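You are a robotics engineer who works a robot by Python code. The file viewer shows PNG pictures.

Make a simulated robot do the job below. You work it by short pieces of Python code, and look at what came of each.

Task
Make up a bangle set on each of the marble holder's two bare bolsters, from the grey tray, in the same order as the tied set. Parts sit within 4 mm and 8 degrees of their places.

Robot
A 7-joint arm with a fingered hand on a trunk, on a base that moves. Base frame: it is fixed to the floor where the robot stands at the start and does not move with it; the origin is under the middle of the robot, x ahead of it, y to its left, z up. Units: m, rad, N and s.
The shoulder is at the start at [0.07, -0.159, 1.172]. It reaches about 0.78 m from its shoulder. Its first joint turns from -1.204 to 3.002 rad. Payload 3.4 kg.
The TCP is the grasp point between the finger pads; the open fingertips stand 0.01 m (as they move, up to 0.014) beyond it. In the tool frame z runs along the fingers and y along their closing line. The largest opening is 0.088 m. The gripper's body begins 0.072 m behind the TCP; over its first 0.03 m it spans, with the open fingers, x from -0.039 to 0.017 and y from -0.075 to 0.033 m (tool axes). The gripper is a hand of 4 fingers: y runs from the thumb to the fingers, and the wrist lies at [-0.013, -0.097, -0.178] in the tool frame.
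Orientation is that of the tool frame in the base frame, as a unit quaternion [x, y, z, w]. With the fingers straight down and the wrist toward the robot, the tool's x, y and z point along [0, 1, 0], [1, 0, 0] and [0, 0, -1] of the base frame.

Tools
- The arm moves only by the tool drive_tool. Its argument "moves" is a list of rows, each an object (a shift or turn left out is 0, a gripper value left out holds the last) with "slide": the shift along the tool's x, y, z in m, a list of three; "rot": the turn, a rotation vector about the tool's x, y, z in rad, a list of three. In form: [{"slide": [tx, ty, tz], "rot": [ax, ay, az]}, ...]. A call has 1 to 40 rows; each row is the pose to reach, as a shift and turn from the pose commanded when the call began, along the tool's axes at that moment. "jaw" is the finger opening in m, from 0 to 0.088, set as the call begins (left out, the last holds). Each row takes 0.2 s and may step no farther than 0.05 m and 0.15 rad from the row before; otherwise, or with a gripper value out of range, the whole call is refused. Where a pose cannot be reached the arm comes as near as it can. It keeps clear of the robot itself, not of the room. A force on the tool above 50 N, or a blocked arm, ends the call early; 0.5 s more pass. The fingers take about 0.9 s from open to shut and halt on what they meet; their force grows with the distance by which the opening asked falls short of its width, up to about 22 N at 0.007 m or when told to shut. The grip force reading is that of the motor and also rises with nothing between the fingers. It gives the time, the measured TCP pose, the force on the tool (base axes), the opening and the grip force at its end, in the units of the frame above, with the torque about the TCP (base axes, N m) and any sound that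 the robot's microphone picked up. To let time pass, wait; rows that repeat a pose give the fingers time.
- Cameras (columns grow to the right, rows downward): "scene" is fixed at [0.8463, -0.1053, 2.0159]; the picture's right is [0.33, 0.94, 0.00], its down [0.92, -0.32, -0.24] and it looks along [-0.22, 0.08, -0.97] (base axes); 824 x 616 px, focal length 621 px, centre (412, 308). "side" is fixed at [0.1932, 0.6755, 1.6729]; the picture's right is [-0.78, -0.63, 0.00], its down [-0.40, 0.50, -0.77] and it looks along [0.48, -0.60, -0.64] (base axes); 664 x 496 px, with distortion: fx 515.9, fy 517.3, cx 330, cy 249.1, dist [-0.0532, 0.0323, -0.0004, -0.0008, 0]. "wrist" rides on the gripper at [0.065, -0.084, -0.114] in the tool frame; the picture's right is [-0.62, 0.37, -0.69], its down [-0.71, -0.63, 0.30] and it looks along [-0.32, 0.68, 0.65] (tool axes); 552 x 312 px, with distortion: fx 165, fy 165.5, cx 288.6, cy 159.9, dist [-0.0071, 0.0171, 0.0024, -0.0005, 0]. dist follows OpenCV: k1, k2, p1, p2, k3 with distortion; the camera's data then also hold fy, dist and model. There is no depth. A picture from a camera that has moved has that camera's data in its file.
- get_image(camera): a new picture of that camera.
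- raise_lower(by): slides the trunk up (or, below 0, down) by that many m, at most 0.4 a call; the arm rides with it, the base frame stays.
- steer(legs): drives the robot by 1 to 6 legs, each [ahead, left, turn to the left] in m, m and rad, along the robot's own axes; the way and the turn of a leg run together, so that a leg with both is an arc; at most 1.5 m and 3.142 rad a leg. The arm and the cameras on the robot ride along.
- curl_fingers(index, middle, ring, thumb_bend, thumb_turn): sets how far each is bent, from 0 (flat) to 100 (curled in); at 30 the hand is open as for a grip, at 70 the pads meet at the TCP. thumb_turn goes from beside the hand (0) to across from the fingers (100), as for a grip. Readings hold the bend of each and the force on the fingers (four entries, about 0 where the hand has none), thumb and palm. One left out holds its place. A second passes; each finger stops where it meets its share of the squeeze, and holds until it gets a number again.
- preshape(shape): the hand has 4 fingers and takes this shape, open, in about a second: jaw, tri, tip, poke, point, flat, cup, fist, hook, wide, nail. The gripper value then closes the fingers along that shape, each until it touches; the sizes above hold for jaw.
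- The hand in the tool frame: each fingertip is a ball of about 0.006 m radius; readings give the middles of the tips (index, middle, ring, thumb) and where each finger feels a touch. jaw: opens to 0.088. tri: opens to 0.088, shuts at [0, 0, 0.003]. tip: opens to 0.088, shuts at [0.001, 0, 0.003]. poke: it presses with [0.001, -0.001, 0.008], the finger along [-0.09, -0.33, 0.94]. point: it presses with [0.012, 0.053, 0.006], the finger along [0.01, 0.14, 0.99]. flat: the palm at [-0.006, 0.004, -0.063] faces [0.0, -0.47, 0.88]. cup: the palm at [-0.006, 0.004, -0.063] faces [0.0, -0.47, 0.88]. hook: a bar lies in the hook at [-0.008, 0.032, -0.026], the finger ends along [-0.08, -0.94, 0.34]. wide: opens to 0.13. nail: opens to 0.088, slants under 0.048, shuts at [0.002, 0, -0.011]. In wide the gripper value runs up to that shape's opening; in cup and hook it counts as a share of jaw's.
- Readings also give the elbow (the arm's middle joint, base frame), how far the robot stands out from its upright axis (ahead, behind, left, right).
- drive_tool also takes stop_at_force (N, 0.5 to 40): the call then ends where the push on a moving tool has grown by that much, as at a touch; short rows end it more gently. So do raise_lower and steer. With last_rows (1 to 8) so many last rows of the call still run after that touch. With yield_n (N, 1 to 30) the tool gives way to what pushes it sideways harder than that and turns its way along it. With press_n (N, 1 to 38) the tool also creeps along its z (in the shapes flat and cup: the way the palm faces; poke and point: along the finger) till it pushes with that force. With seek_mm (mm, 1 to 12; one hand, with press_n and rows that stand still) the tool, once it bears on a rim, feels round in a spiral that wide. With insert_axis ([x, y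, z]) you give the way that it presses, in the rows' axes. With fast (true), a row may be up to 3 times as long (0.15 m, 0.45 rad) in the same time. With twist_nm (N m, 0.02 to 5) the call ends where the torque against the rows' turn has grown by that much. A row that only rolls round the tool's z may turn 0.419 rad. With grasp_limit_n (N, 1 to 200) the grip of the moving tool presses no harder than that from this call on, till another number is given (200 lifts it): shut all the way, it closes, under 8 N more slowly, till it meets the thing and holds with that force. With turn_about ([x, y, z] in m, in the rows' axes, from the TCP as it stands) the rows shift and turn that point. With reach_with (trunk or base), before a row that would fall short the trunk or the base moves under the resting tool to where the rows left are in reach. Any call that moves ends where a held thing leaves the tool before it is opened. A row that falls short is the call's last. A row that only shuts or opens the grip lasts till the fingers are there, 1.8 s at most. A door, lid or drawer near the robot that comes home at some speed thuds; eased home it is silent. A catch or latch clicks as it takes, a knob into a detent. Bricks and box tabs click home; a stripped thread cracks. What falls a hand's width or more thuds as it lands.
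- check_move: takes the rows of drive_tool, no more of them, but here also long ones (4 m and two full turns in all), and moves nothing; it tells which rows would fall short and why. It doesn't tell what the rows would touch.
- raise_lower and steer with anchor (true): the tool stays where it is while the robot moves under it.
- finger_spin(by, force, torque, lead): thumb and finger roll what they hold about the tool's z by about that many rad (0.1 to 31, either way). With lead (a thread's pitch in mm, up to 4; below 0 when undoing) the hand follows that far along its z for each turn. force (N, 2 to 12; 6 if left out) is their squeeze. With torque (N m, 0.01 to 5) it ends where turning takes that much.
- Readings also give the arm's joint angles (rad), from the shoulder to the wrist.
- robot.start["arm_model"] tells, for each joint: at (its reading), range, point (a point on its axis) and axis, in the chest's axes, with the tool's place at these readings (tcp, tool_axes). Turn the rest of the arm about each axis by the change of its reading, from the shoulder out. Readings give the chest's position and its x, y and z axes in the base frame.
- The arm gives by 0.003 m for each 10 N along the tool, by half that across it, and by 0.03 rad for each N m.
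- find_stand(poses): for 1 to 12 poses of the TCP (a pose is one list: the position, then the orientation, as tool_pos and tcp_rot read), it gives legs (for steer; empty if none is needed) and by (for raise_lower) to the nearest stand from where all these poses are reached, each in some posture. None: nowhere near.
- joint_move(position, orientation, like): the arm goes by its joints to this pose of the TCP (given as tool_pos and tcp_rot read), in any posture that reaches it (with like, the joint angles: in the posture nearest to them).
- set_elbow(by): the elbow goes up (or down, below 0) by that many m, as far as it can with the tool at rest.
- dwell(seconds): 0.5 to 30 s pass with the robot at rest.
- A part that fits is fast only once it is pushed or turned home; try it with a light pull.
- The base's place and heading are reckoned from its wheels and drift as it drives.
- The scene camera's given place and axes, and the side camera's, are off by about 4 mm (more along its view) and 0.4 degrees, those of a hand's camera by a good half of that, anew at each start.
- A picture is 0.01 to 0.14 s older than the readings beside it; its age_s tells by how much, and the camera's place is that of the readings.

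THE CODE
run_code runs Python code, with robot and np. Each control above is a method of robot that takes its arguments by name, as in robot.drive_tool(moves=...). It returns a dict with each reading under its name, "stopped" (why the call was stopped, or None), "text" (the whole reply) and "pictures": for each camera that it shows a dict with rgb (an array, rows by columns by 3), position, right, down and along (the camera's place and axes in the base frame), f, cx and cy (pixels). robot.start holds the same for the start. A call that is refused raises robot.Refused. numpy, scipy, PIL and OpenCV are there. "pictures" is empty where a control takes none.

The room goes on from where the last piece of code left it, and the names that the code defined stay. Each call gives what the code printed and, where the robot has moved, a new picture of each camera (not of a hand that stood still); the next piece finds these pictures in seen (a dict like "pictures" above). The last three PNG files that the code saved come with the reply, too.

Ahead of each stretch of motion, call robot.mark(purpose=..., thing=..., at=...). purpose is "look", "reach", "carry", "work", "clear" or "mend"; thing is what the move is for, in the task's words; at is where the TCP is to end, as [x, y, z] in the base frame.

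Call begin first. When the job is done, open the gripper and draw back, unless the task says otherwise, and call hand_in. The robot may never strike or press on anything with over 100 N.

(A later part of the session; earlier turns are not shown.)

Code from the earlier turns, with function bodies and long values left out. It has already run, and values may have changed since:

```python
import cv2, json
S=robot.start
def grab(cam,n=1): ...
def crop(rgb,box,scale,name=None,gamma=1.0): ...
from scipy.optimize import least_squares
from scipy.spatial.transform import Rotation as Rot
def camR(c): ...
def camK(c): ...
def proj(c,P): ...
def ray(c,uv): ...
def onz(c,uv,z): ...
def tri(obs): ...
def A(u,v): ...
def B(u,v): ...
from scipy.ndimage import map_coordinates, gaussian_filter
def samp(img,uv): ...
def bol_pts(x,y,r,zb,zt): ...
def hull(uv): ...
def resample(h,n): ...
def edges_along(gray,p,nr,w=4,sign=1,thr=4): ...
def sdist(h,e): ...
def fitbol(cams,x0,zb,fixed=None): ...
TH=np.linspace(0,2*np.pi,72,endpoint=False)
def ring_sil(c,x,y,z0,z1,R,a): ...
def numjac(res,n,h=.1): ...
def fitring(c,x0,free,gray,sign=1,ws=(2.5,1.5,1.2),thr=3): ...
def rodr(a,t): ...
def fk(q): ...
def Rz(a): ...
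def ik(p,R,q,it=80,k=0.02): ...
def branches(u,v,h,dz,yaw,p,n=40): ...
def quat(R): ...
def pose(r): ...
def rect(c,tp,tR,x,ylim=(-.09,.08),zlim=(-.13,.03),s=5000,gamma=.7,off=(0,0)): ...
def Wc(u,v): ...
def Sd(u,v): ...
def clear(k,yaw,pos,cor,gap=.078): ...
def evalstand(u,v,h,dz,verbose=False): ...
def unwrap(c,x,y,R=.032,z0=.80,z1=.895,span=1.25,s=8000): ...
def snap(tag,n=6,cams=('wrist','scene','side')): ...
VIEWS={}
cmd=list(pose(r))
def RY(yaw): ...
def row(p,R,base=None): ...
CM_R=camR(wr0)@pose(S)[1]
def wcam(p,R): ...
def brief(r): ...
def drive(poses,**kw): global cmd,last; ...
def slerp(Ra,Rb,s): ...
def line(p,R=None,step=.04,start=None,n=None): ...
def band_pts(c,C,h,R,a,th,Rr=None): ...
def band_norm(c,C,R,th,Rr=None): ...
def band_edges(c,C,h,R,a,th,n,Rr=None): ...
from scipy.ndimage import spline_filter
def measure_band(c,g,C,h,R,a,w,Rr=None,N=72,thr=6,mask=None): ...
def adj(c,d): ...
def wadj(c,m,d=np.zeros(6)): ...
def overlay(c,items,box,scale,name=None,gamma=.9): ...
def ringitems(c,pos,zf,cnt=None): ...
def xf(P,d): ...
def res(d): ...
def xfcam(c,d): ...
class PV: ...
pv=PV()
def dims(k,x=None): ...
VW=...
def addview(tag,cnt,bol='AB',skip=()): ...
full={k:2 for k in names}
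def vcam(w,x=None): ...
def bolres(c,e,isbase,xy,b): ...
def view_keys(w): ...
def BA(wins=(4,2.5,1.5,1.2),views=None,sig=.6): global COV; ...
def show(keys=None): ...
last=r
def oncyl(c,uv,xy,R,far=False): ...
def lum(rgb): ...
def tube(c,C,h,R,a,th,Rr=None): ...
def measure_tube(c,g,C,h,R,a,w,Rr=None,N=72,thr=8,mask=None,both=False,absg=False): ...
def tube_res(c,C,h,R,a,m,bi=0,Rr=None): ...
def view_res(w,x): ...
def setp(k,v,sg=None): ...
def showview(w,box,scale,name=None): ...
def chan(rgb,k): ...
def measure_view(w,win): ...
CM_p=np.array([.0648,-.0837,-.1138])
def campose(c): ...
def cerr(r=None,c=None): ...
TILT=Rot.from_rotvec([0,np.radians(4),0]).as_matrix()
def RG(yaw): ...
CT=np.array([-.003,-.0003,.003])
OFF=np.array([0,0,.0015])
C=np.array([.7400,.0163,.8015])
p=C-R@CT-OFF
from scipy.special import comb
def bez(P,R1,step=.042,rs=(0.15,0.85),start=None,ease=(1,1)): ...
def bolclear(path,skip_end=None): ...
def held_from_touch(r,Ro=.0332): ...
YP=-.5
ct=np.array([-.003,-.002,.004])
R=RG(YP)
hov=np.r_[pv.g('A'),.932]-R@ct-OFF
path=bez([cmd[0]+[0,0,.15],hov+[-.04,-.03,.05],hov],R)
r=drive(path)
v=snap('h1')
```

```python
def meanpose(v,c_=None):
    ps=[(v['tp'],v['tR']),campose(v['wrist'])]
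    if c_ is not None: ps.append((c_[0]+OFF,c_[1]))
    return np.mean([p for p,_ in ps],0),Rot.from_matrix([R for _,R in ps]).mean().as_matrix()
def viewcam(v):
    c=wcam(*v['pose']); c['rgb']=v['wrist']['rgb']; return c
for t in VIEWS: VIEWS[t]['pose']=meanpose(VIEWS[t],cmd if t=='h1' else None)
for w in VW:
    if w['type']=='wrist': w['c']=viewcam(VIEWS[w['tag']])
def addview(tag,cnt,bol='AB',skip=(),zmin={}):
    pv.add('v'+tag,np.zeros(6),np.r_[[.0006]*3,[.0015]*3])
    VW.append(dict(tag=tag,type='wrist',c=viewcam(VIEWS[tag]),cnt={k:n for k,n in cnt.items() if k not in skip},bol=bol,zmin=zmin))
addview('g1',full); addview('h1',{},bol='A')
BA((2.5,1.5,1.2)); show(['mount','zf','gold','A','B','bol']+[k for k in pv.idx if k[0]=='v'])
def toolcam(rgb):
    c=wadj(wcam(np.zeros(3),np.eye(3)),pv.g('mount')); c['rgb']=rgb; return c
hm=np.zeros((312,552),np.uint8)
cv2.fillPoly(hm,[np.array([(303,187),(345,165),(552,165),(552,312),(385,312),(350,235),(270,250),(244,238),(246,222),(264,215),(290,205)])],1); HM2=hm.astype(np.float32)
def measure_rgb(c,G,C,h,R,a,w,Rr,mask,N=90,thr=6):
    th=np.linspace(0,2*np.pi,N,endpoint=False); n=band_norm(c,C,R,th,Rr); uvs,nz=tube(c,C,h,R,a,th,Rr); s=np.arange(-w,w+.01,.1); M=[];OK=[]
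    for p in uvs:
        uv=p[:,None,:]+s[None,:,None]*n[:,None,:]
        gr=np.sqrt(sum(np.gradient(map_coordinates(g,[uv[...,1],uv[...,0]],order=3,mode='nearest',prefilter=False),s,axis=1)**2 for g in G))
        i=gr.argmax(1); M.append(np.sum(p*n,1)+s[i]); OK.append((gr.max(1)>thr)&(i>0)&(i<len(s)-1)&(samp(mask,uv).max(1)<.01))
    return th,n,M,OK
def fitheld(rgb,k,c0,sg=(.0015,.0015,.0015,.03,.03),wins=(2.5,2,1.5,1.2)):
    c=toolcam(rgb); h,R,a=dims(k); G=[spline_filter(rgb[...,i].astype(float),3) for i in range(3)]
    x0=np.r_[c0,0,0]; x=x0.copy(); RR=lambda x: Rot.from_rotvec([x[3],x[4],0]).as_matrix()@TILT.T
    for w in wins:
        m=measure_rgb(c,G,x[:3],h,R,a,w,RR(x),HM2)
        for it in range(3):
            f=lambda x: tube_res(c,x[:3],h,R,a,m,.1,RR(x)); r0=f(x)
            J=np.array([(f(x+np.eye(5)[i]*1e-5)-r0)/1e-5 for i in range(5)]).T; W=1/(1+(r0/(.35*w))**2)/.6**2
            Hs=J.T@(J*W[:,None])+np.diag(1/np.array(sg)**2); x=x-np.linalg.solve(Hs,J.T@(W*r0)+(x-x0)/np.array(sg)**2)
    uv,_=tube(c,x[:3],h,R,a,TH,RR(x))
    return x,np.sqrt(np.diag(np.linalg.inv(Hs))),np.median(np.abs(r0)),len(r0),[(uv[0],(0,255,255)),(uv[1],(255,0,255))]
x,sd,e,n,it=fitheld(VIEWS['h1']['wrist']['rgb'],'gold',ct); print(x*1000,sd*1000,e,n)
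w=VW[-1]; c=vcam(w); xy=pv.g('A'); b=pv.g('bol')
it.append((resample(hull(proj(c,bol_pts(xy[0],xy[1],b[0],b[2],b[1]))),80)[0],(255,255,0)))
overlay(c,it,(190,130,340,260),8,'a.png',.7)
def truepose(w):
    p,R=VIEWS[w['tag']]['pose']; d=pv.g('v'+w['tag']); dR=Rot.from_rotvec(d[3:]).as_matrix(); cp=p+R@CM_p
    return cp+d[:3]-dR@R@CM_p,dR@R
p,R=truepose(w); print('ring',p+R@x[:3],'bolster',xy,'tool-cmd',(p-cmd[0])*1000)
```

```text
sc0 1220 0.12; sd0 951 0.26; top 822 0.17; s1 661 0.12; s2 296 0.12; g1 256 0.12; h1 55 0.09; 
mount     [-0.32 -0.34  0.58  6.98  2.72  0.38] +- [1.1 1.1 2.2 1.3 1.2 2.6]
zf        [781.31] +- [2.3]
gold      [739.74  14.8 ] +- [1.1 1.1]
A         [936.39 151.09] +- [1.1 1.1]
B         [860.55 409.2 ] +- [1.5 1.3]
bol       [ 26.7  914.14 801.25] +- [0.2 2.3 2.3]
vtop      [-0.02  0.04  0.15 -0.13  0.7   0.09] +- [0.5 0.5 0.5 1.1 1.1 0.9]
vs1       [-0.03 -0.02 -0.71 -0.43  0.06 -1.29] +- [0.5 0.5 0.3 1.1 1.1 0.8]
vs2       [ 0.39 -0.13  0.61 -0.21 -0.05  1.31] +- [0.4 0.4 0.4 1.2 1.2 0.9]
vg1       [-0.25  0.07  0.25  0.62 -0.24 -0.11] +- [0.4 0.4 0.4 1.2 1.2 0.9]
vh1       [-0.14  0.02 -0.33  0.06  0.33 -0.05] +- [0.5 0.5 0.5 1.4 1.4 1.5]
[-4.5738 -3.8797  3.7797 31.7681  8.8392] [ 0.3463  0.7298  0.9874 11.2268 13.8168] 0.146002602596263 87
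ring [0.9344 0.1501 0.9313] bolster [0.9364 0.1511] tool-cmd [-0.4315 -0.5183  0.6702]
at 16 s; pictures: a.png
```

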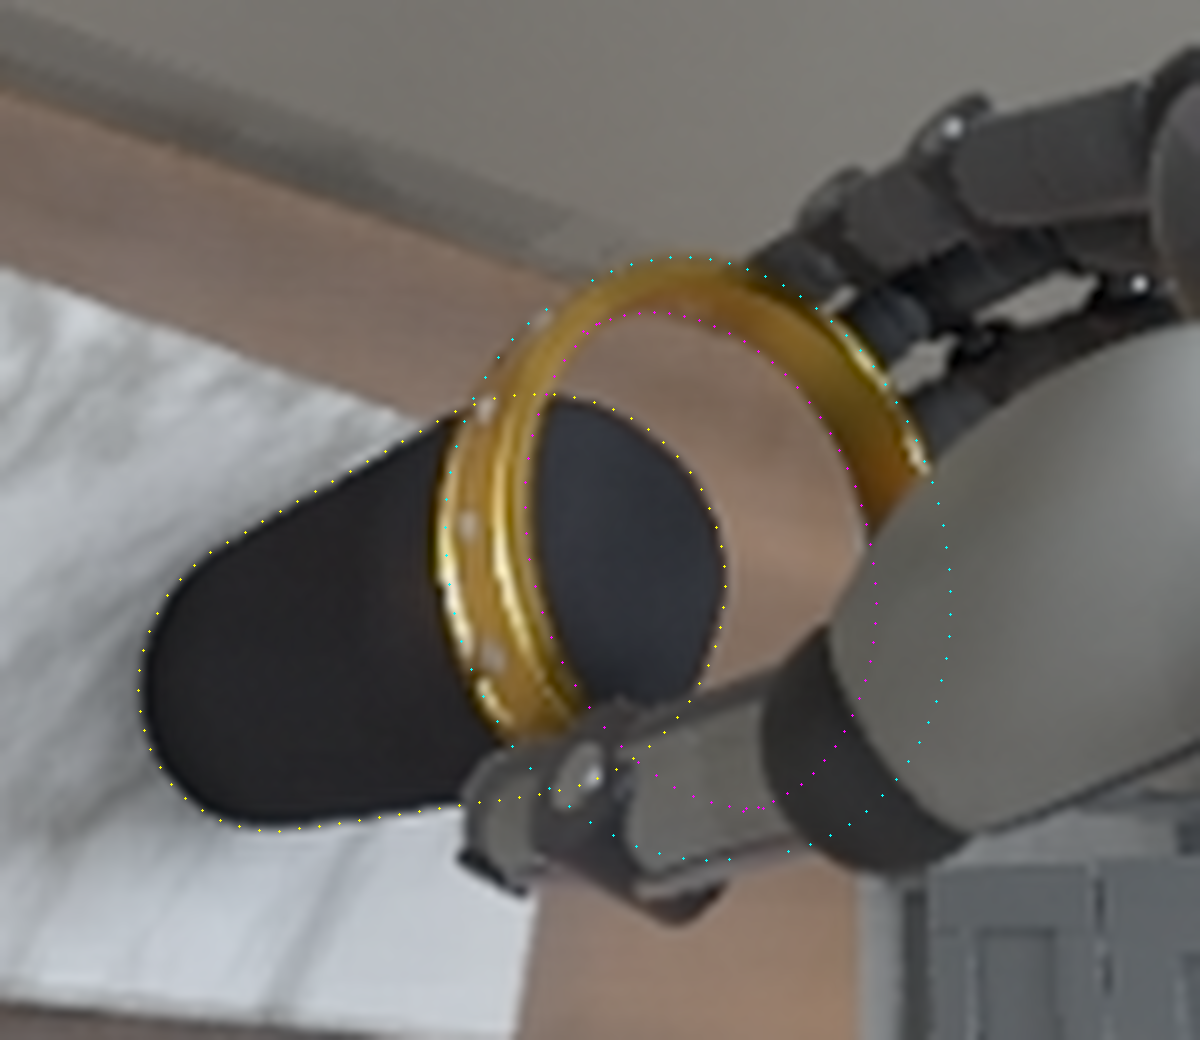

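```python
p=cmd[0]+[0.0002,0.0003,0]; p[2]=.8655
r=drive(line(p,n=5),stop_at_force=2.5)
print(r['text'])
v=snap('l1')
crop(v['wrist']['rgb'],(170,120,380,300),6,'a.png',.6);
crop(v['side']['rgb'],(175,220,285,320),9,'b.png',.7);
```

```text
t 19.4 stop None pos [0.9399 0.1533 0.8668] err [ 0.6 -1.5  1.3] rot [ 0.002 -0.001  0.002] F [-0.3, 0.6, -1.0] gap 0.0659 ff [1.2, 0.6, 0.5, 0.0, 2.4, 0.0] trunk 0.045
   extra {'touch': [[0.0026, 0.0308, 0.0045], [-0.0089, 0.0314, 0.0034], [-0.0204, 0.0289, 0.0016], [-0.0003, -0.0343, -0.0001]], "joints allow a turn about the tool's z of": [1.047, -0.175]}
time_s: 19.4
tool_pos: [0.9399, 0.1533, 0.8668]
tcp_rot: [0.742, 0.67, 0.027, -0.024]
contact_force: [-0.3, 0.6, -1.0]
torque: [-0.02, -0.03, -0.02]
finger_gap: 0.0659
finger_force: 4.5
shape: jaw
bend: [43.0, 43.0, 47.0, 38.0, 99.0]
finger forces: [1.2, 0.6, 0.5, 0.0, 2.4, 0.0]
fingertips: [[0.005, 0.0344, 0.0036], [-0.0091, 0.0367, 0.0041], [-0.0231, 0.0316, 0.0018], [-0.0007, -0.0404, 0.0029]]
touch: [[0.0026, 0.0308, 0.0045], [-0.0089, 0.0314, 0.0034], [-0.0204, 0.0289, 0.0016], [-0.0003, -0.0343, -0.0001]]
joint angles: [1.819, 0.867, 0.606, 1.136, 1.386, 0.541, -1.855]
elbow: [0.6182, 0.0147, 1.1961]
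joints allow a turn about the tool's z of: [1.047, -0.175]
trunk travel left (down, up): [-0.795, 0.045]
robot x, y, heading: [0.2041, 0.1721, 0.586]
stands out: [0.65, 0.244, 0.257, 0.485]
chest position: [0.2008, 0.1711, 1.1708]
chest axes: [[0.8327, 0.5537, -0.0009], [-0.5537, 0.8327, 0.0017], [0.0017, -0.0009, 1.0]]
at 19 s; pictures: scene, wrist, side, a.png, b.png
```

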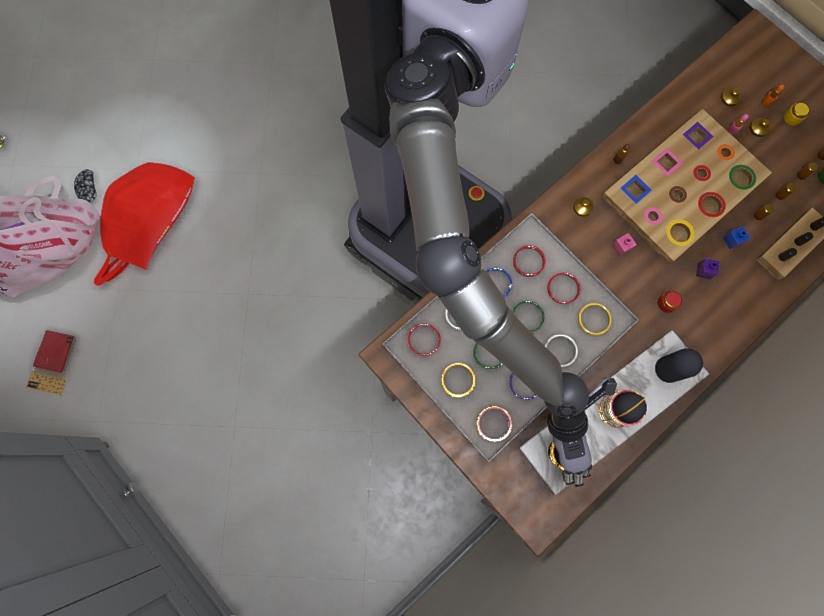

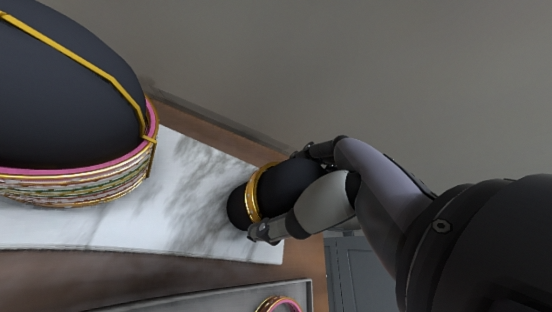

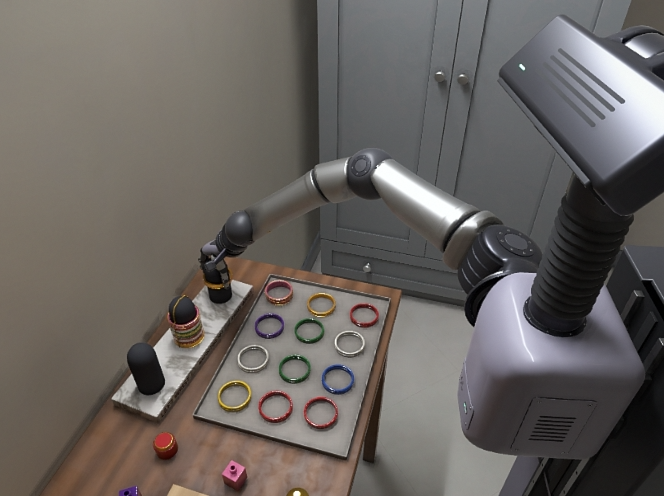

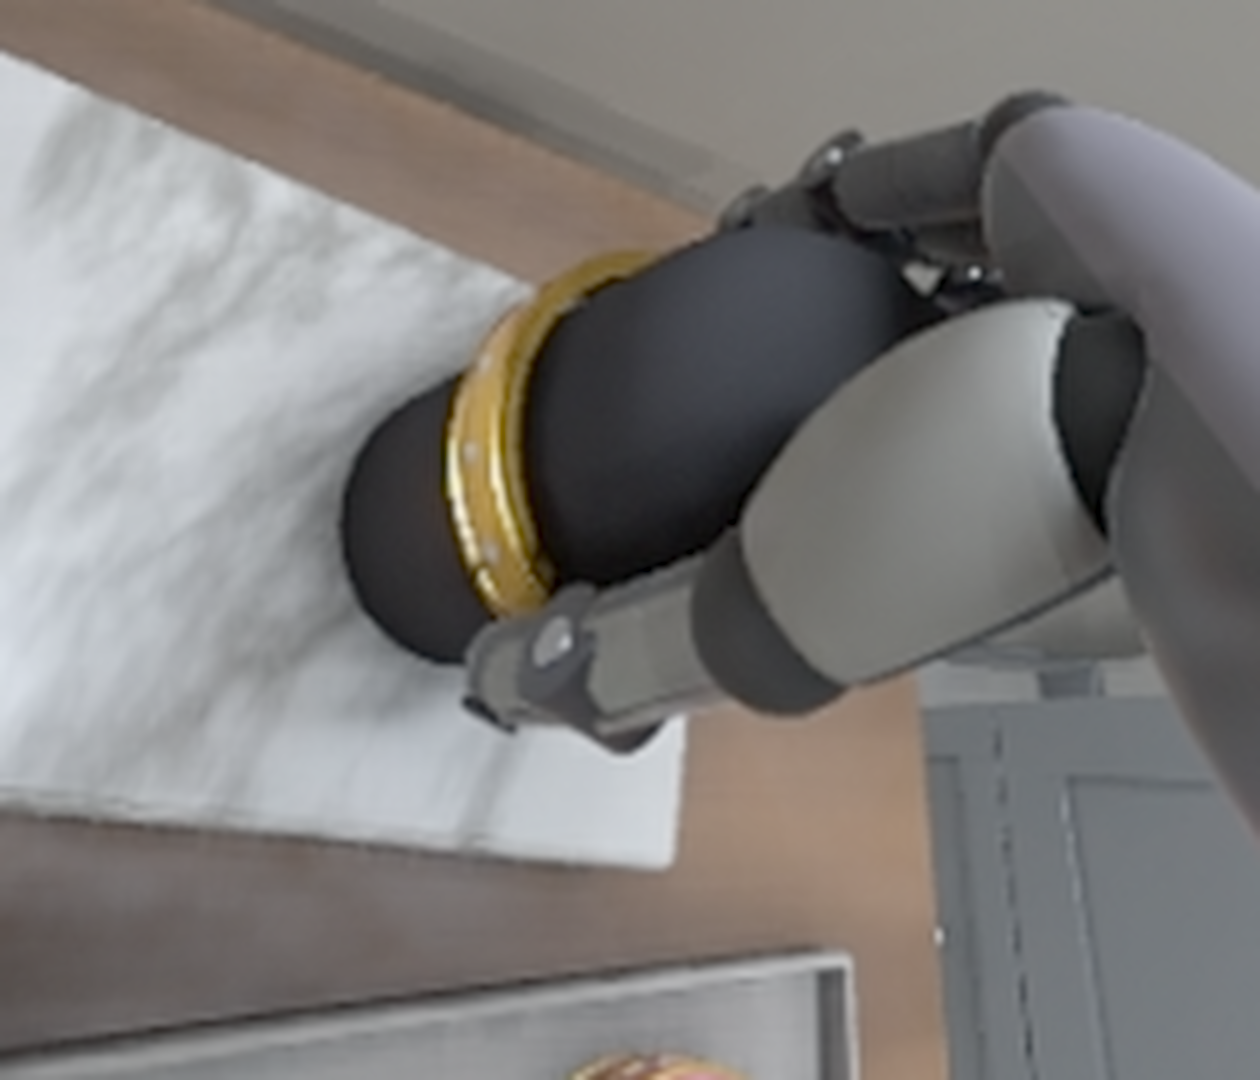

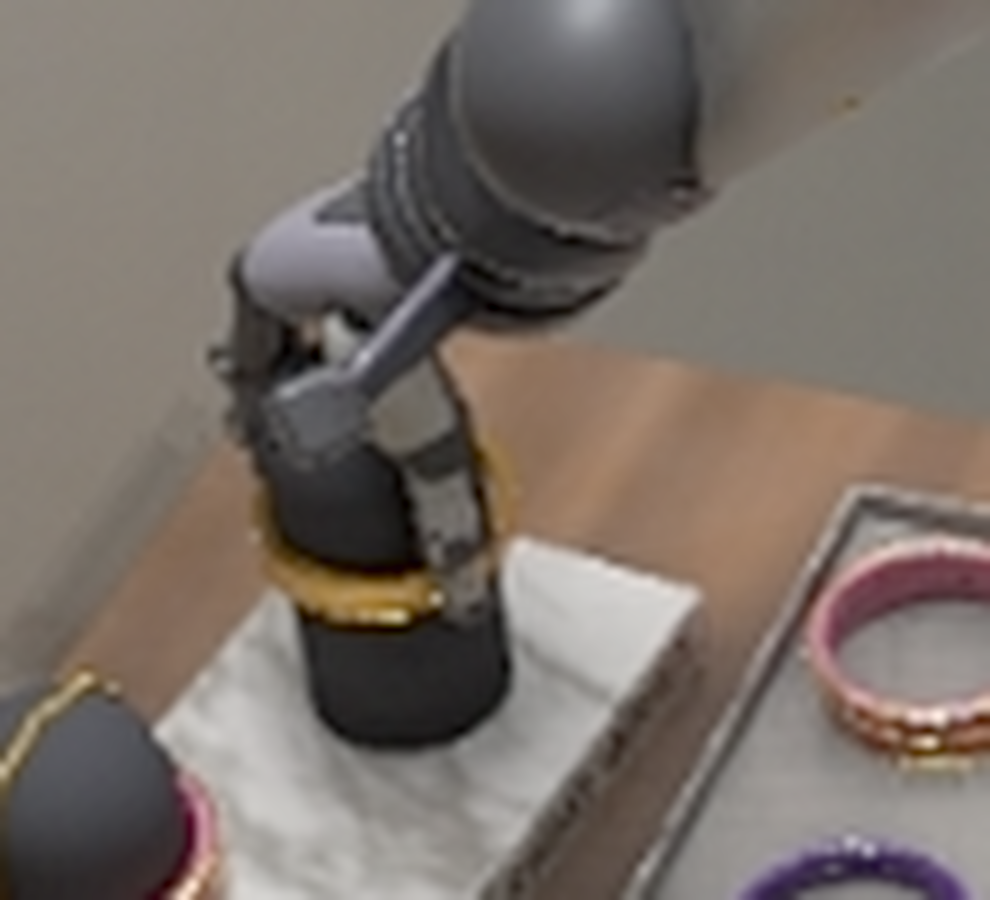

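```python
p=cmd[0].copy(); p[2]=.8595
r=drive(line(p,n=2),stop_at_force=2)
print(r['fingertips'],r['text'][:200])
```

```text
t 20.5 stop None pos [0.9389 0.1533 0.8618] err [-0.4 -1.5  2.3] rot [ 0.002 -0.001  0.002] F [-0.8, 1.3, 0.0] gap 0.0672 ff [1.3, 0.7, 0.5, 0.0, 2.5, 0.1] trunk 0.045
   extra {'touch': [[0.0032, 0.0306, 0.0033], [-0.0089, 0.0318, 0.0024], [-0.0204, 0.0275, 0.0011], [0.0006, -0.0339, 0.0007]], "joints allow a turn about the tool's z of": [1.047, -0.175]}
[[0.005, 0.0344, 0.0036], [-0.0091, 0.0367, 0.0041], [-0.0231, 0.0316, 0.0018], [-0.0007, -0.0404, 0.0029]] time_s: 20.5
tool_pos: [0.9389, 0.1533, 0.8618]
tcp_rot: [0.742, 0.67, 0.027, -0.024]
contact_force: [-0.8, 1.3, 0.0]
torque: [-0.01, 0.0, -0.03]
finger_gap: 0.0672
finger_force: 3.7
shape: jaw
bend:
at 21 s; pictures: scene, wrist, side
```

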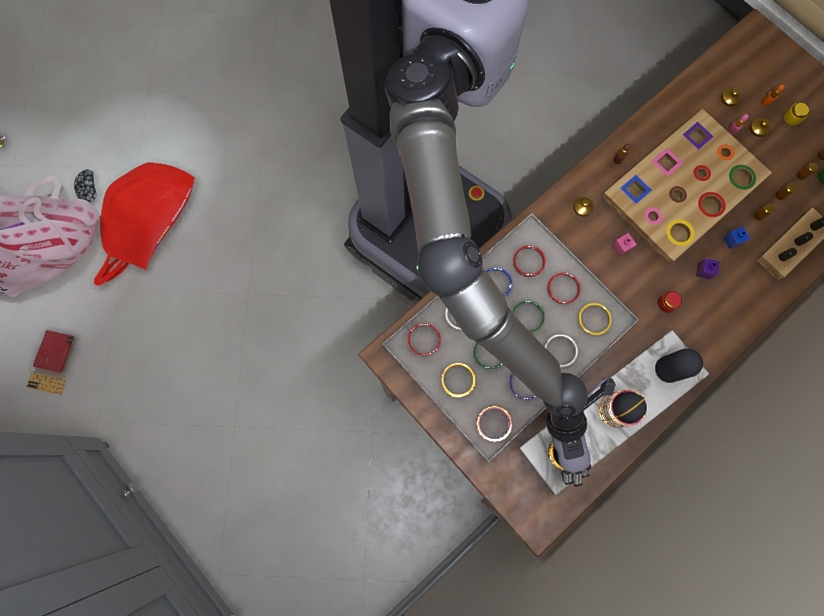

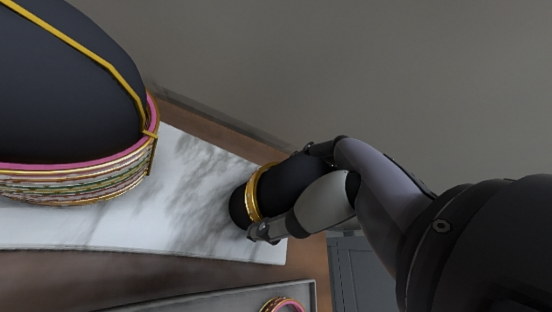

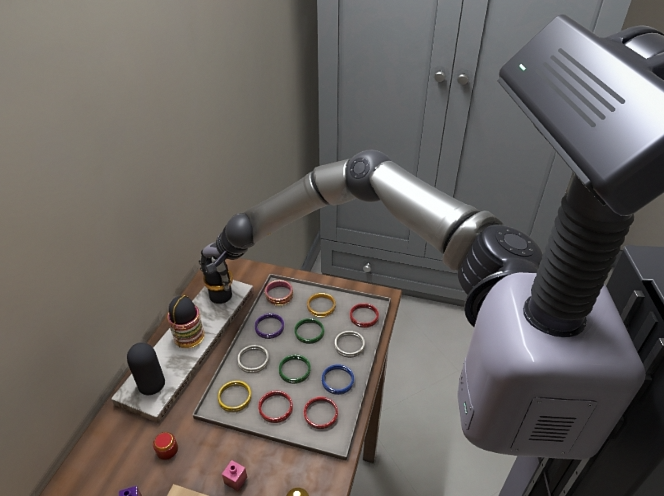

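```python
robot.mark(purpose='clear',thing='gold bangle on the right-wrist bolster',at=[float(cmd[0][0]),float(cmd[0][1]),0.935])
r=drive([tuple(cmd)],jaw=.077); print(r['fingertips'])
v=snap('r1')
crop(v['wrist']['rgb'],(170,120,380,300),6,'a.png',.6);
crop(v['side']['rgb'],(175,220,285,320),9,'b.png',.7);
```

```text
t 21.6 stop None pos [0.9387 0.1531 0.8619] err [-0.6 -1.7  2.4] rot [ 0.002 -0.001  0.002] F [-0.8, -0.3, -0.5] gap 0.0788 ff [0.1, 0.1, 0.1, 0.0, 0.3, 0.1] trunk 0.045
   extra {'mean force': [0.0, -0.02, -0.41], "joints allow a turn about the tool's z of": [1.047, -0.175]}
[[0.0052, 0.0444, 0.0043], [-0.009, 0.0438, 0.0043], [-0.0227, 0.0434, 0.0006], [0.0008, -0.0441, 0.0029]]
at 22 s; pictures: scene, wrist, side, a.png, b.png
```

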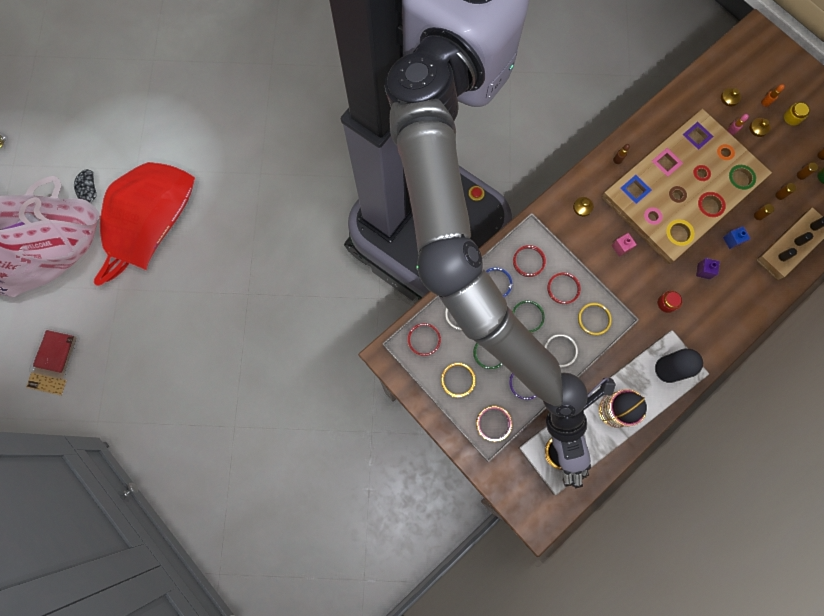

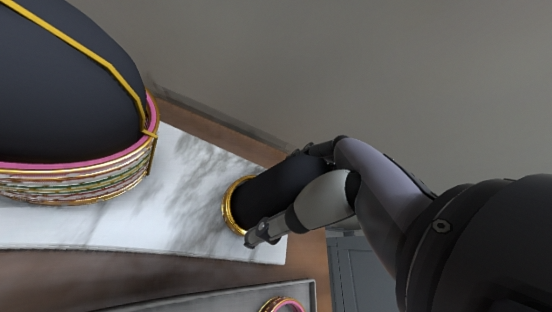

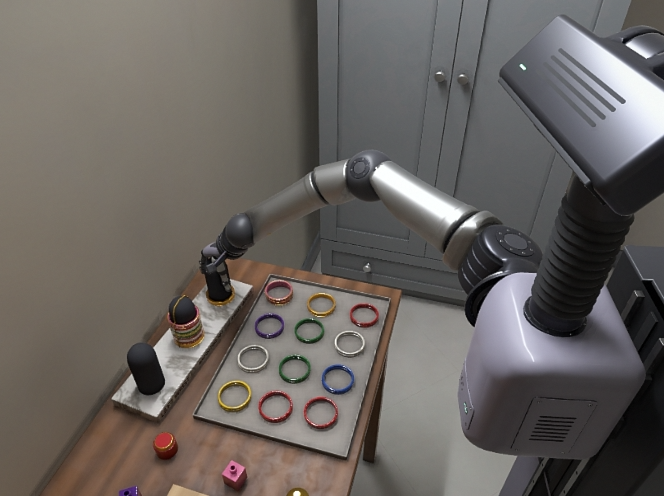

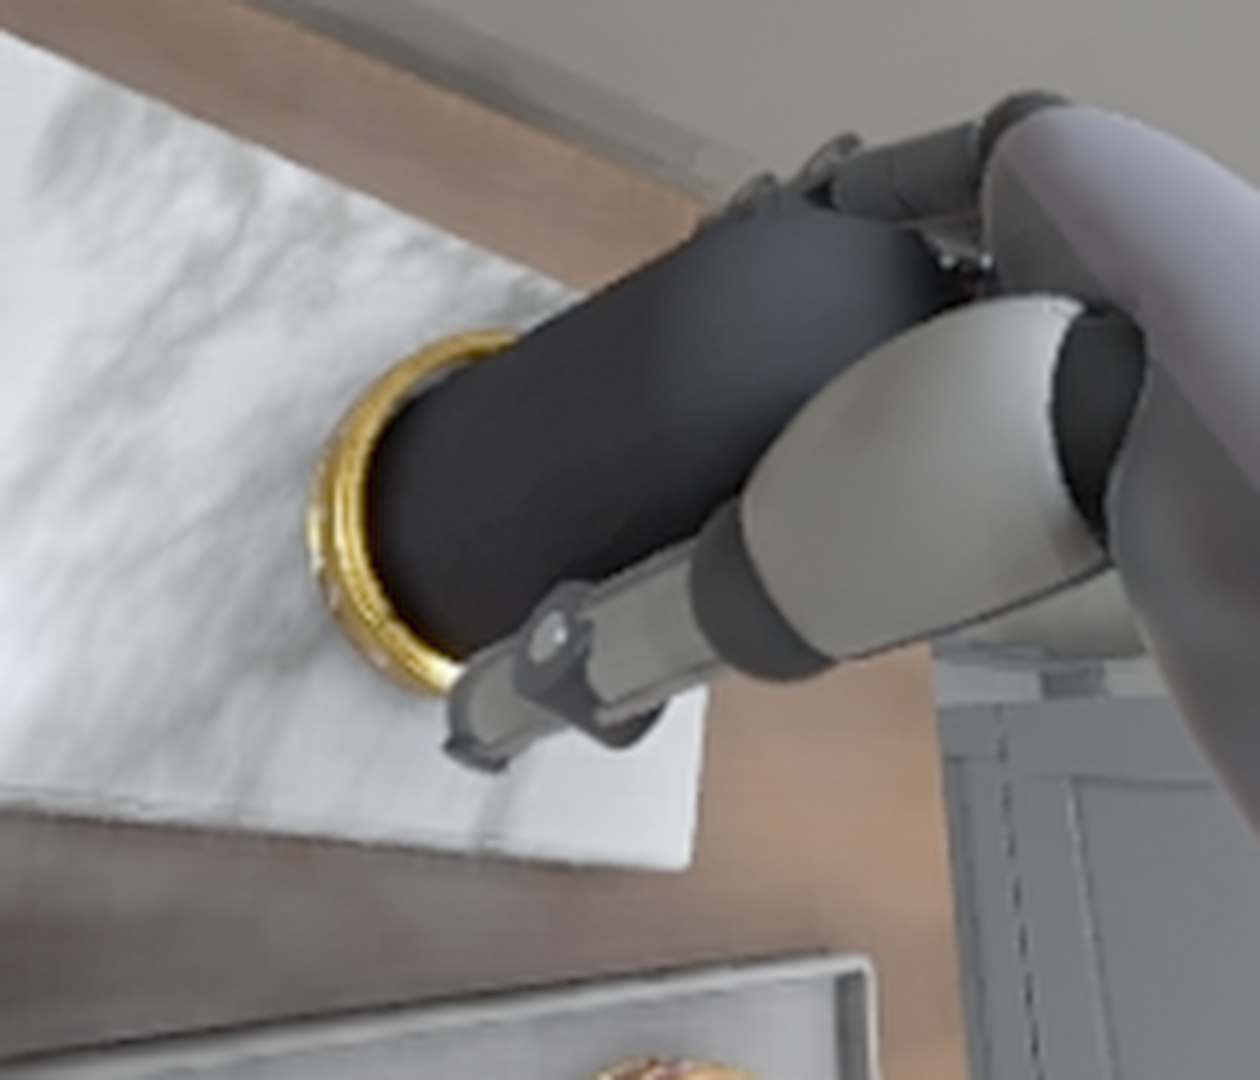

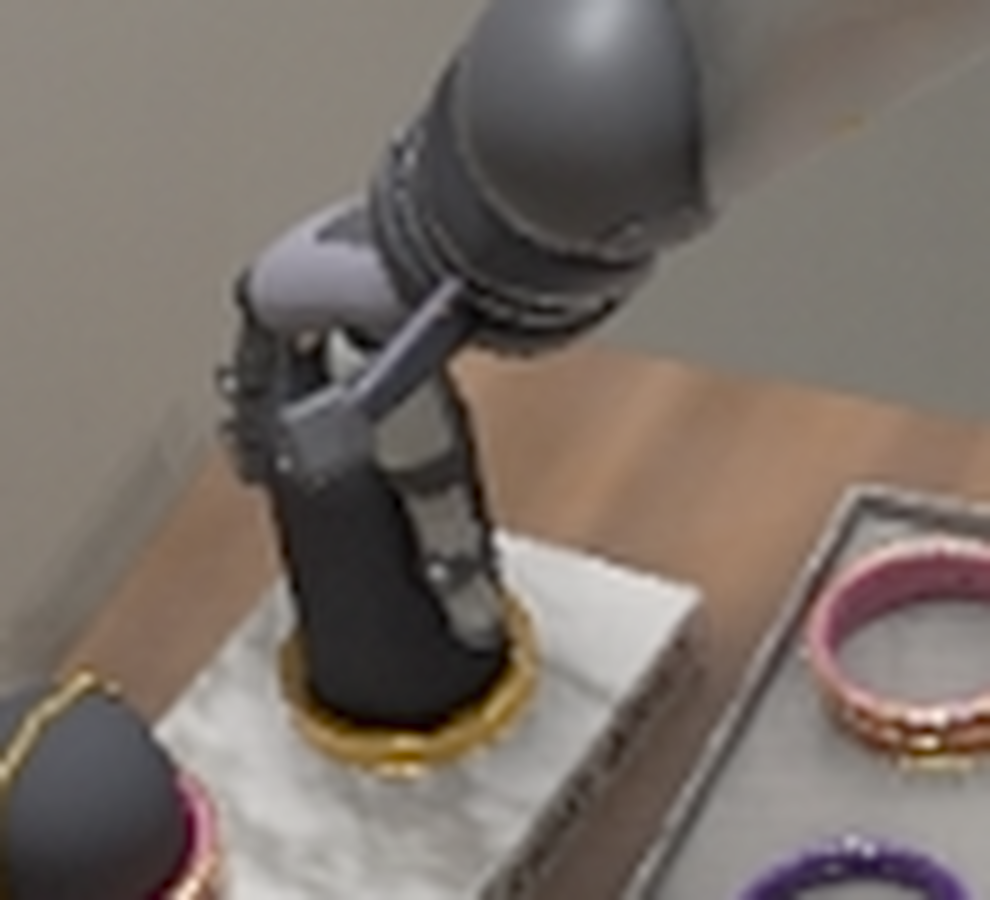

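```python
def resample_path(X,Ra,Rb,step=.042,rs=(.15,.85),ein=(.25,.55,.85),eout=(.2,.5,.8)):
    L=np.r_[0,np.cumsum(np.linalg.norm(np.diff(X,axis=0),axis=1))]; n=2
    while True:
        w=np.ones(n)
        for j,f in enumerate(ein[:n]): w[j]=min(w[j],f)
        for j,f in enumerate(eout[:n]): w[n-1-j]=min(w[n-1-j],f)
        if L[-1]/w.sum()<=step: break
        n+=1
    out=[]
    for f in np.cumsum(w)/w.sum():
        u=np.clip((f-rs[0])/(rs[1]-rs[0]),0,1); u=u*u*(3-2*u)
        out.append((np.array([np.interp(f*L[-1],L,X[:,i]) for i in range(3)]),slerp(Ra,Rb,u)))
    return out
def bz(P,n=200):
    P=np.array(P,float); m=len(P)-1; t=np.linspace(0,1,n)
    return sum(comb(m,i)*((1-t)**(m-i)*t**i)[:,None]*P[i] for i in range(m+1))
def dense(path,k=5):
    o=[];a=cmd
    for b in path:
        o+=[(a[0]+(b[0]-a[0])*t,slerp(a[1],b[1],t)) for t in np.arange(1,k+1)/k]; a=b
    return o
def leave_path(p1,R1):
    """off a bolster: straight up, then one arc down to p1"""
    p0=cmd[0]; a=np.r_[p0[:2],.912]; d=np.r_[p1[:2]-p0[:2],0]; d/=np.linalg.norm(d)
    X=np.vstack([bz([p0,a],40),bz([a,a+[0,0,.05],a+d*.07+[0,0,.065],np.r_[p1[:2],.94],p1])[1:]])
    return resample_path(X,cmd[1],R1,rs=(.25,.8))
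CT=np.array([-.0035,-.0015,.004]); OFF=np.array([-.0001,-.0005,.0016])
R=RG(-.40); C=np.r_[pv.g('gold')+[-.0003,.0003],.7813+.007]; p=C-R@CT-OFF; p[2]=.7965-OFF[2]
path=leave_path(p+[0,0,.018],R)
path=path[:-1]+[(p+[0,0,.016],R),(p+[0,0,.005],R),(p,R)]
print(np.array([a for a,_ in path])); print([bolclear([q]) for q in dense(path,2)])
```

```text
[[0.9393 0.1548 0.869 ]
 [0.9393 0.1548 0.89  ]
 [0.9383 0.1541 0.9224]
 [0.9166 0.1392 0.9479]
 [0.8856 0.118  0.9535]
 [0.8544 0.0966 0.9494]
 [0.8242 0.0759 0.9385]
 [0.7961 0.0565 0.9216]
 [0.7713 0.0396 0.8982]
 [0.7524 0.0266 0.8679]
 [0.7435 0.0205 0.8394]
 [0.7412 0.0189 0.8205]
 [0.741  0.0188 0.8109]
 [0.741  0.0188 0.7999]
 [0.741  0.0188 0.7949]]
[np.float64(-0.0285), np.float64(-0.0285), np.float64(-0.0285), np.float64(-0.0285), np.float64(-0.0183), np.float64(-0.0025), np.float64(0.0111), np.float64(0.0257), np.float64(0.0279), np.float64(0.0356), np.float64(0.0432), np.float64(0.0544), np.float64(0.0656), np.float64(0.0788), np.float64(0.0907), np.float64(0.1041), np.float64(0.1164), np.float64(0.1299), np.float64(0.141), np.float64(0.1524), np.float64(0.1577), np.float64(0.1631), np.float64(0.1644), np.float64(0.1658), np.float64(0.1659), np.float64(0.166), np.float64(0.166), np.float64(0.166), np.float64(0.166), np.float64(0.166)]
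at 22 s; pictures: none, as the robot has not moved
```

```python
def bolclear(path,ring=True):
    A_,B_=pv.g('A'),pv.g('B'); zt=pv.g('bol')[1]; m=1
    T=[(0,-.044,.003,.007),(0.005,.044,.004,.007),(-.009,.044,.004,.007),(-.023,.044,.001,.007),(-.01,.055,-.02,.008),(0,-.04,-.012,.008),(.065,-.084,-.114,.03)]
    if ring: T+=[(CT[0]+.031*np.cos(a),CT[1]+.031*np.sin(a),.004,.0025) for a in np.arange(0,6.28,.4)]
    for p,R in path:
        for t in T:
            q=p+OFF+R@np.array(t[:3])
            for b,rr,dz in((A_,.0267,0),(B_,.0267,0),((A_+B_)/2,.034,.004)):
                m=min(m,np.linalg.norm(q-np.r_[b,min(q[2],zt+dz-rr)])-rr-t[3])
    return float(round(m,4))
cl=[bolclear([q],False) for q in dense(path,2)]; print(cl); assert min(cl)>.002
robot.mark(purpose='reach',thing='lower gold bangle',at=[float(p[0]),float(p[1]),0.7925])
r=drive(path)
v=snap('g3'); v['pose']=meanpose(v,cmd); print(cerr(c=v['wrist']))
r=drive([(cmd[0]-[0,0,.001*i],cmd[1]) for i in range(1,9)],stop_at_force=1.5); print(r['text'])
v=snap('g4'); v['pose']=meanpose(v); print(campose(v['wrist'])[0])
crop(v['wrist']['rgb'],(190,120,340,280),7,'a.png',.7);
```

```text
[0.0029, 0.0029, 0.0033, 0.0062, 0.0119, 0.0205, 0.0241, 0.0307, 0.032, 0.0384, 0.0448, 0.0547, 0.0648, 0.0772, 0.089, 0.1025, 0.1147, 0.1282, 0.1393, 0.1507, 0.1561, 0.1614, 0.1628, 0.1641, 0.1643, 0.1644, 0.1644, 0.1644, 0.1644, 0.1644]
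t 25.9 stop None pos [0.7402 0.0181 0.7968] err [-0.8 -0.7  1.9] rot [ 0.002  0.002 -0.003] F [0.6, 0.3, -0.2] gap 0.0786 ff [0.0, 0.0, 0.0, 0.1, 0.1, 0.0] trunk 0.045
   extra {"joints allow a turn about the tool's z of": [1.047, -0.524]}
(array([-1.5, -0.4,  2.5]), array([ 0.8,  4. , -4.2]))
t 27.2 stop stopped in row 4: the force on the tool changed by as much as was asked; the commanded pose now lies on the row's line, as far along as the tool got pos [0.7398 0.0175 0.7943] err [-1.2 -1.3  7.4] rot [ 0.002  0.002 -0.003] F [0.6, 0.2, 0.1] gap 0.0786 ff [0.0, 0.0, 0.0, 0.0, 0.1, 0.0] trunk 0.044
   extra {"joints allow a turn about the tool's z of": [1.047, -0.524], 'stopped in row 4': "the force on the tool changed by as much as was asked; the commanded pose now lies on the row's line, as far along as the tool got"}
time_s: 27.2
tool_pos: [0.7398, 0.0175, 0.7943]
tcp_rot: [0.709, 0.704, 0.025, -0.026]
contact_force: [0.6, 0.2, 0.1]
torque: [-0.04, 0.01, 0.0]
finger_gap: 0.0786
finger_force: 0.0
shape: jaw
bend: [35.0, 35.0, 35.0, 33.0, 98.0]
finger forces: [0.0, 0.0, 0.0, 0.0, 0.1, 0.0]
fingertips: [[0.0052, 0.0444, 0.0043], [-0.0094, 0.0442, 0.0029], [-0.0227, 0.0434, 0.0006], [-0.0003, -0.0449, 0.0027]]
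joint angles: [2.398, 2.185, 0.419, 1.948, 0.545, 0.869, -2.234]
elbow: [0.4058, -0.1631, 1.0445]
joints allow a turn about the tool's z of: [1.047, -0.524]
trunk travel left (down, up): [-0.796, 0.044]
robot x, y, heading: [0.2041, 0.1721, 0.586]
stands out: [0.415, 0.244, 0.257, 0.488]
chest position: [0.1991, 0.1705, 1.1726]
chest axes: [[0.8327, 0.5537, 0.0003], [-0.5537, 0.8327, 0.0018], [0.0007, -0.0016, 1.0]]
stopped in row 4: the force on the tool changed by as much as was asked; the commanded pose now lies on the row's line, as far along as the tool got
[0.7409 0.018  0.7947]
at 27 s; pictures: scene, wrist, side, a.png
```

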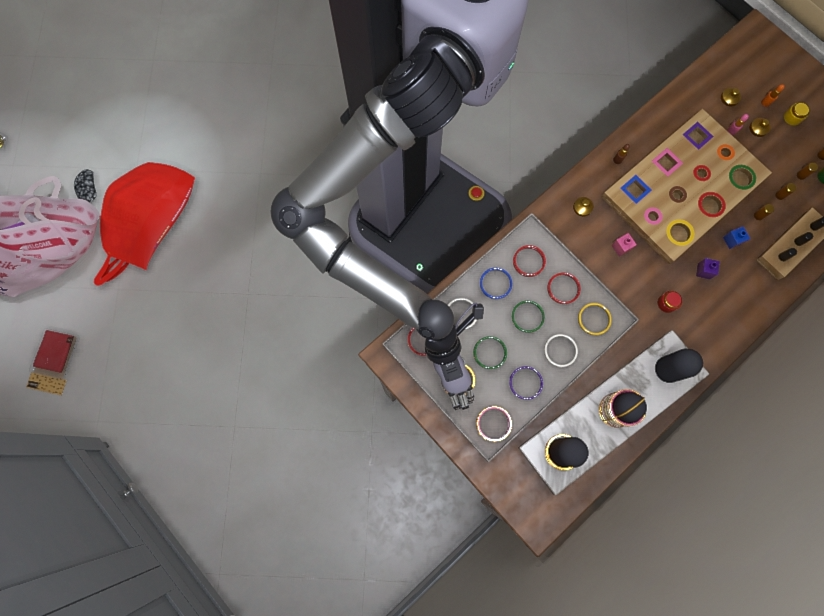

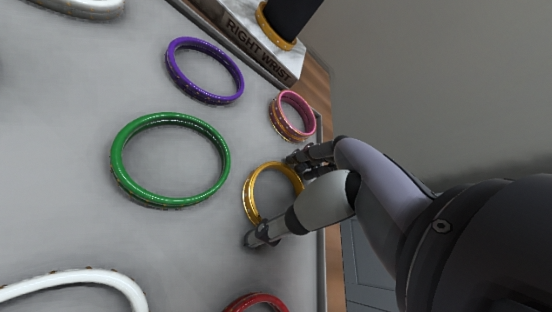

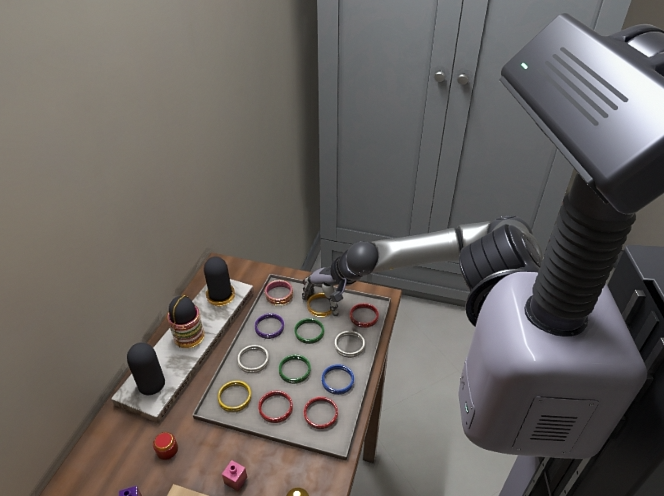

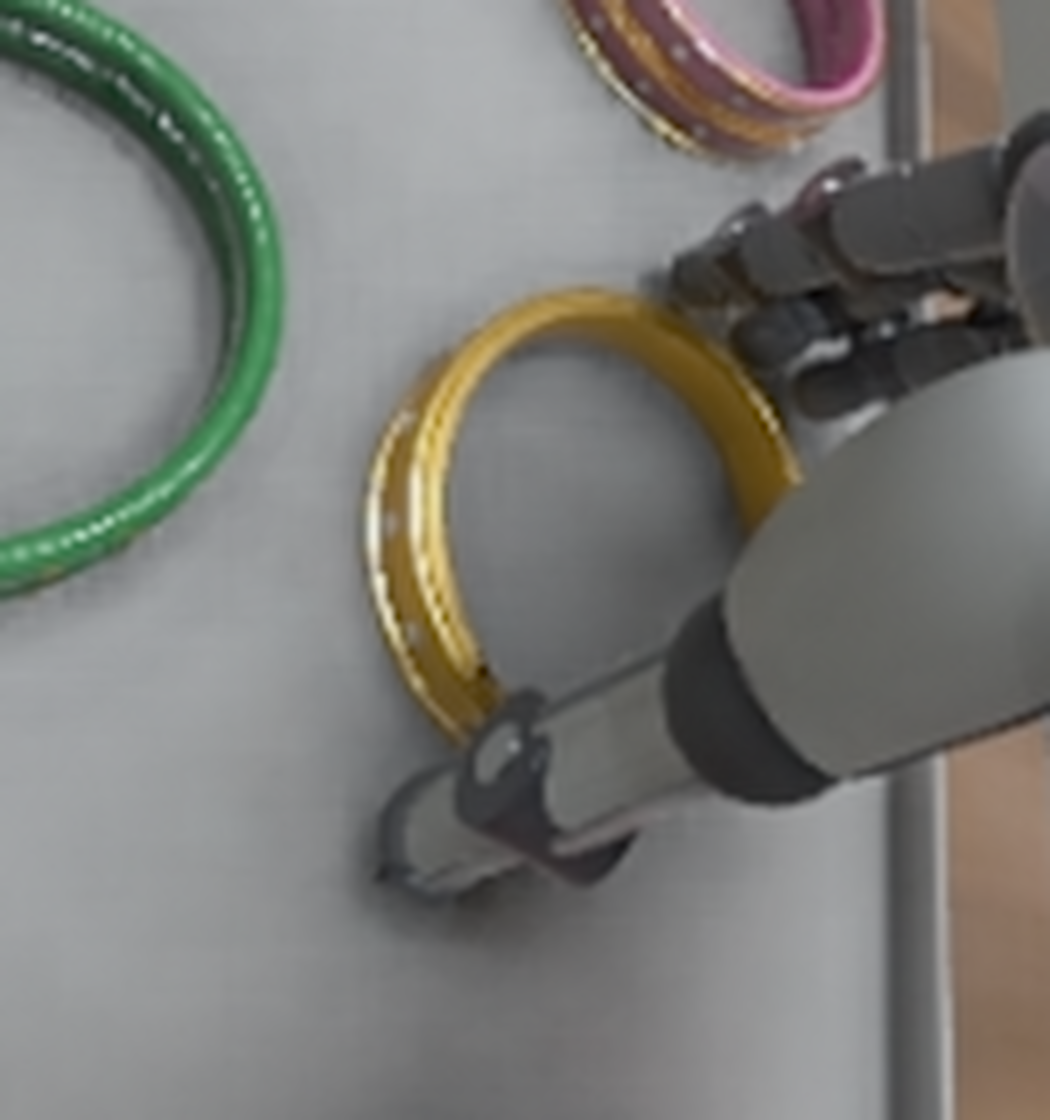

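```python
cmd[0]=cmd[0].copy(); cmd[0][2]=.7923
def brief(r):
    p,R=pose(r)
    print('t',r['time_s'],'stop',r['stopped'],'pos',p,'err',np.round((p-cmd[0])*1000,1),'rot',np.round(Rot.from_matrix(R@cmd[1].T).as_rotvec(),3),'F',r.get('mean force',r['contact_force']),'gap',r['finger_gap'],'ff',r['finger forces'],'trunk',r['trunk travel left (down, up)'][1],'q4',r['joint angles'][3])
    known=set(S.keys())|{'mean force',"joints allow a turn about the tool's z of"}
    ex={k:v for k,v in r.items() if k not in known}
    if ex: print('   ',ex)
    tl=[l for l in r['text'].split('\n') if l.split(':')[0] not in r]
    if tl: print('   ',tl)
r=drive([(cmd[0]+[0,0,.001],cmd[1])],jaw=.058,grasp_limit_n=4); print(r['fingertips'],held_from_touch(r))
v=snap('g5'); print(cerr(c=v['wrist']))
crop(v['wrist']['rgb'],(190,120,340,280),7,'a.png',.7);
def carry_path(p1,R1):
    """from a pile: straight up first, one arc, and down onto the hover point"""
    p0=cmd[0]; d=np.r_[p1[:2]-p0[:2],0]; L=np.linalg.norm(d); d/=L; a=p0+[0,0,.012]
    X=np.vstack([bz([p0,a],10),bz([a,np.r_[p0[:2],.95],p1-d*.07+[0,0,.05],p1+[0,0,.03],p1])[1:]])
    return resample_path(X,cmd[1],R1,ein=(.18,.45,.8))
ff=r['finger forces']; assert r['finger_gap']>.062 and ff[4]>1
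R=RG(YP); hov=np.r_[pv.g('B'),.928]-R@CT-OFF
path=carry_path(hov,R); cl=bolclear(dense(path)); print(len(path),cl); assert cl>.008
robot.mark(purpose='carry',thing='gold bangle to the left-wrist bolster',at=[float(a) for a in np.r_[hov[:2],.8625]])
r=drive(path)
v=snap('h2'); print(cerr(c=v['wrist']),held_from_touch(r))
crop(v['wrist']['rgb'],(170,120,400,312),5,'b.png',.7);
```

```text
t 28.0 stop None pos [0.7395 0.018  0.7948] err [-1.5 -0.8  1.5] rot [ 0.002  0.002 -0.003] F [0.6, -0.5, -0.3] gap 0.0663 ff [0.0, 0.0, 0.0, 0.1, 0.0, 0.0] trunk 0.044 q4 1.951
Traceback (most recent call last):
  File "code35", line 11, in <module>
    r=drive([(cmd[0]+[0,0,.001],cmd[1])],jaw=.058,grasp_limit_n=4); print(r['fingertips'],held_from_touch(r))
                                                                                          ~~~~~~~~~~~~~~~^^^
  File "code28", line 30, in held_from_touch
    T=np.array([t for t in r['touch'] if t is not None and len(t)==3],float)
                           ~^^^^^^^^^
KeyError: 'touch'
at 28 s; pictures: scene, wrist, side
```

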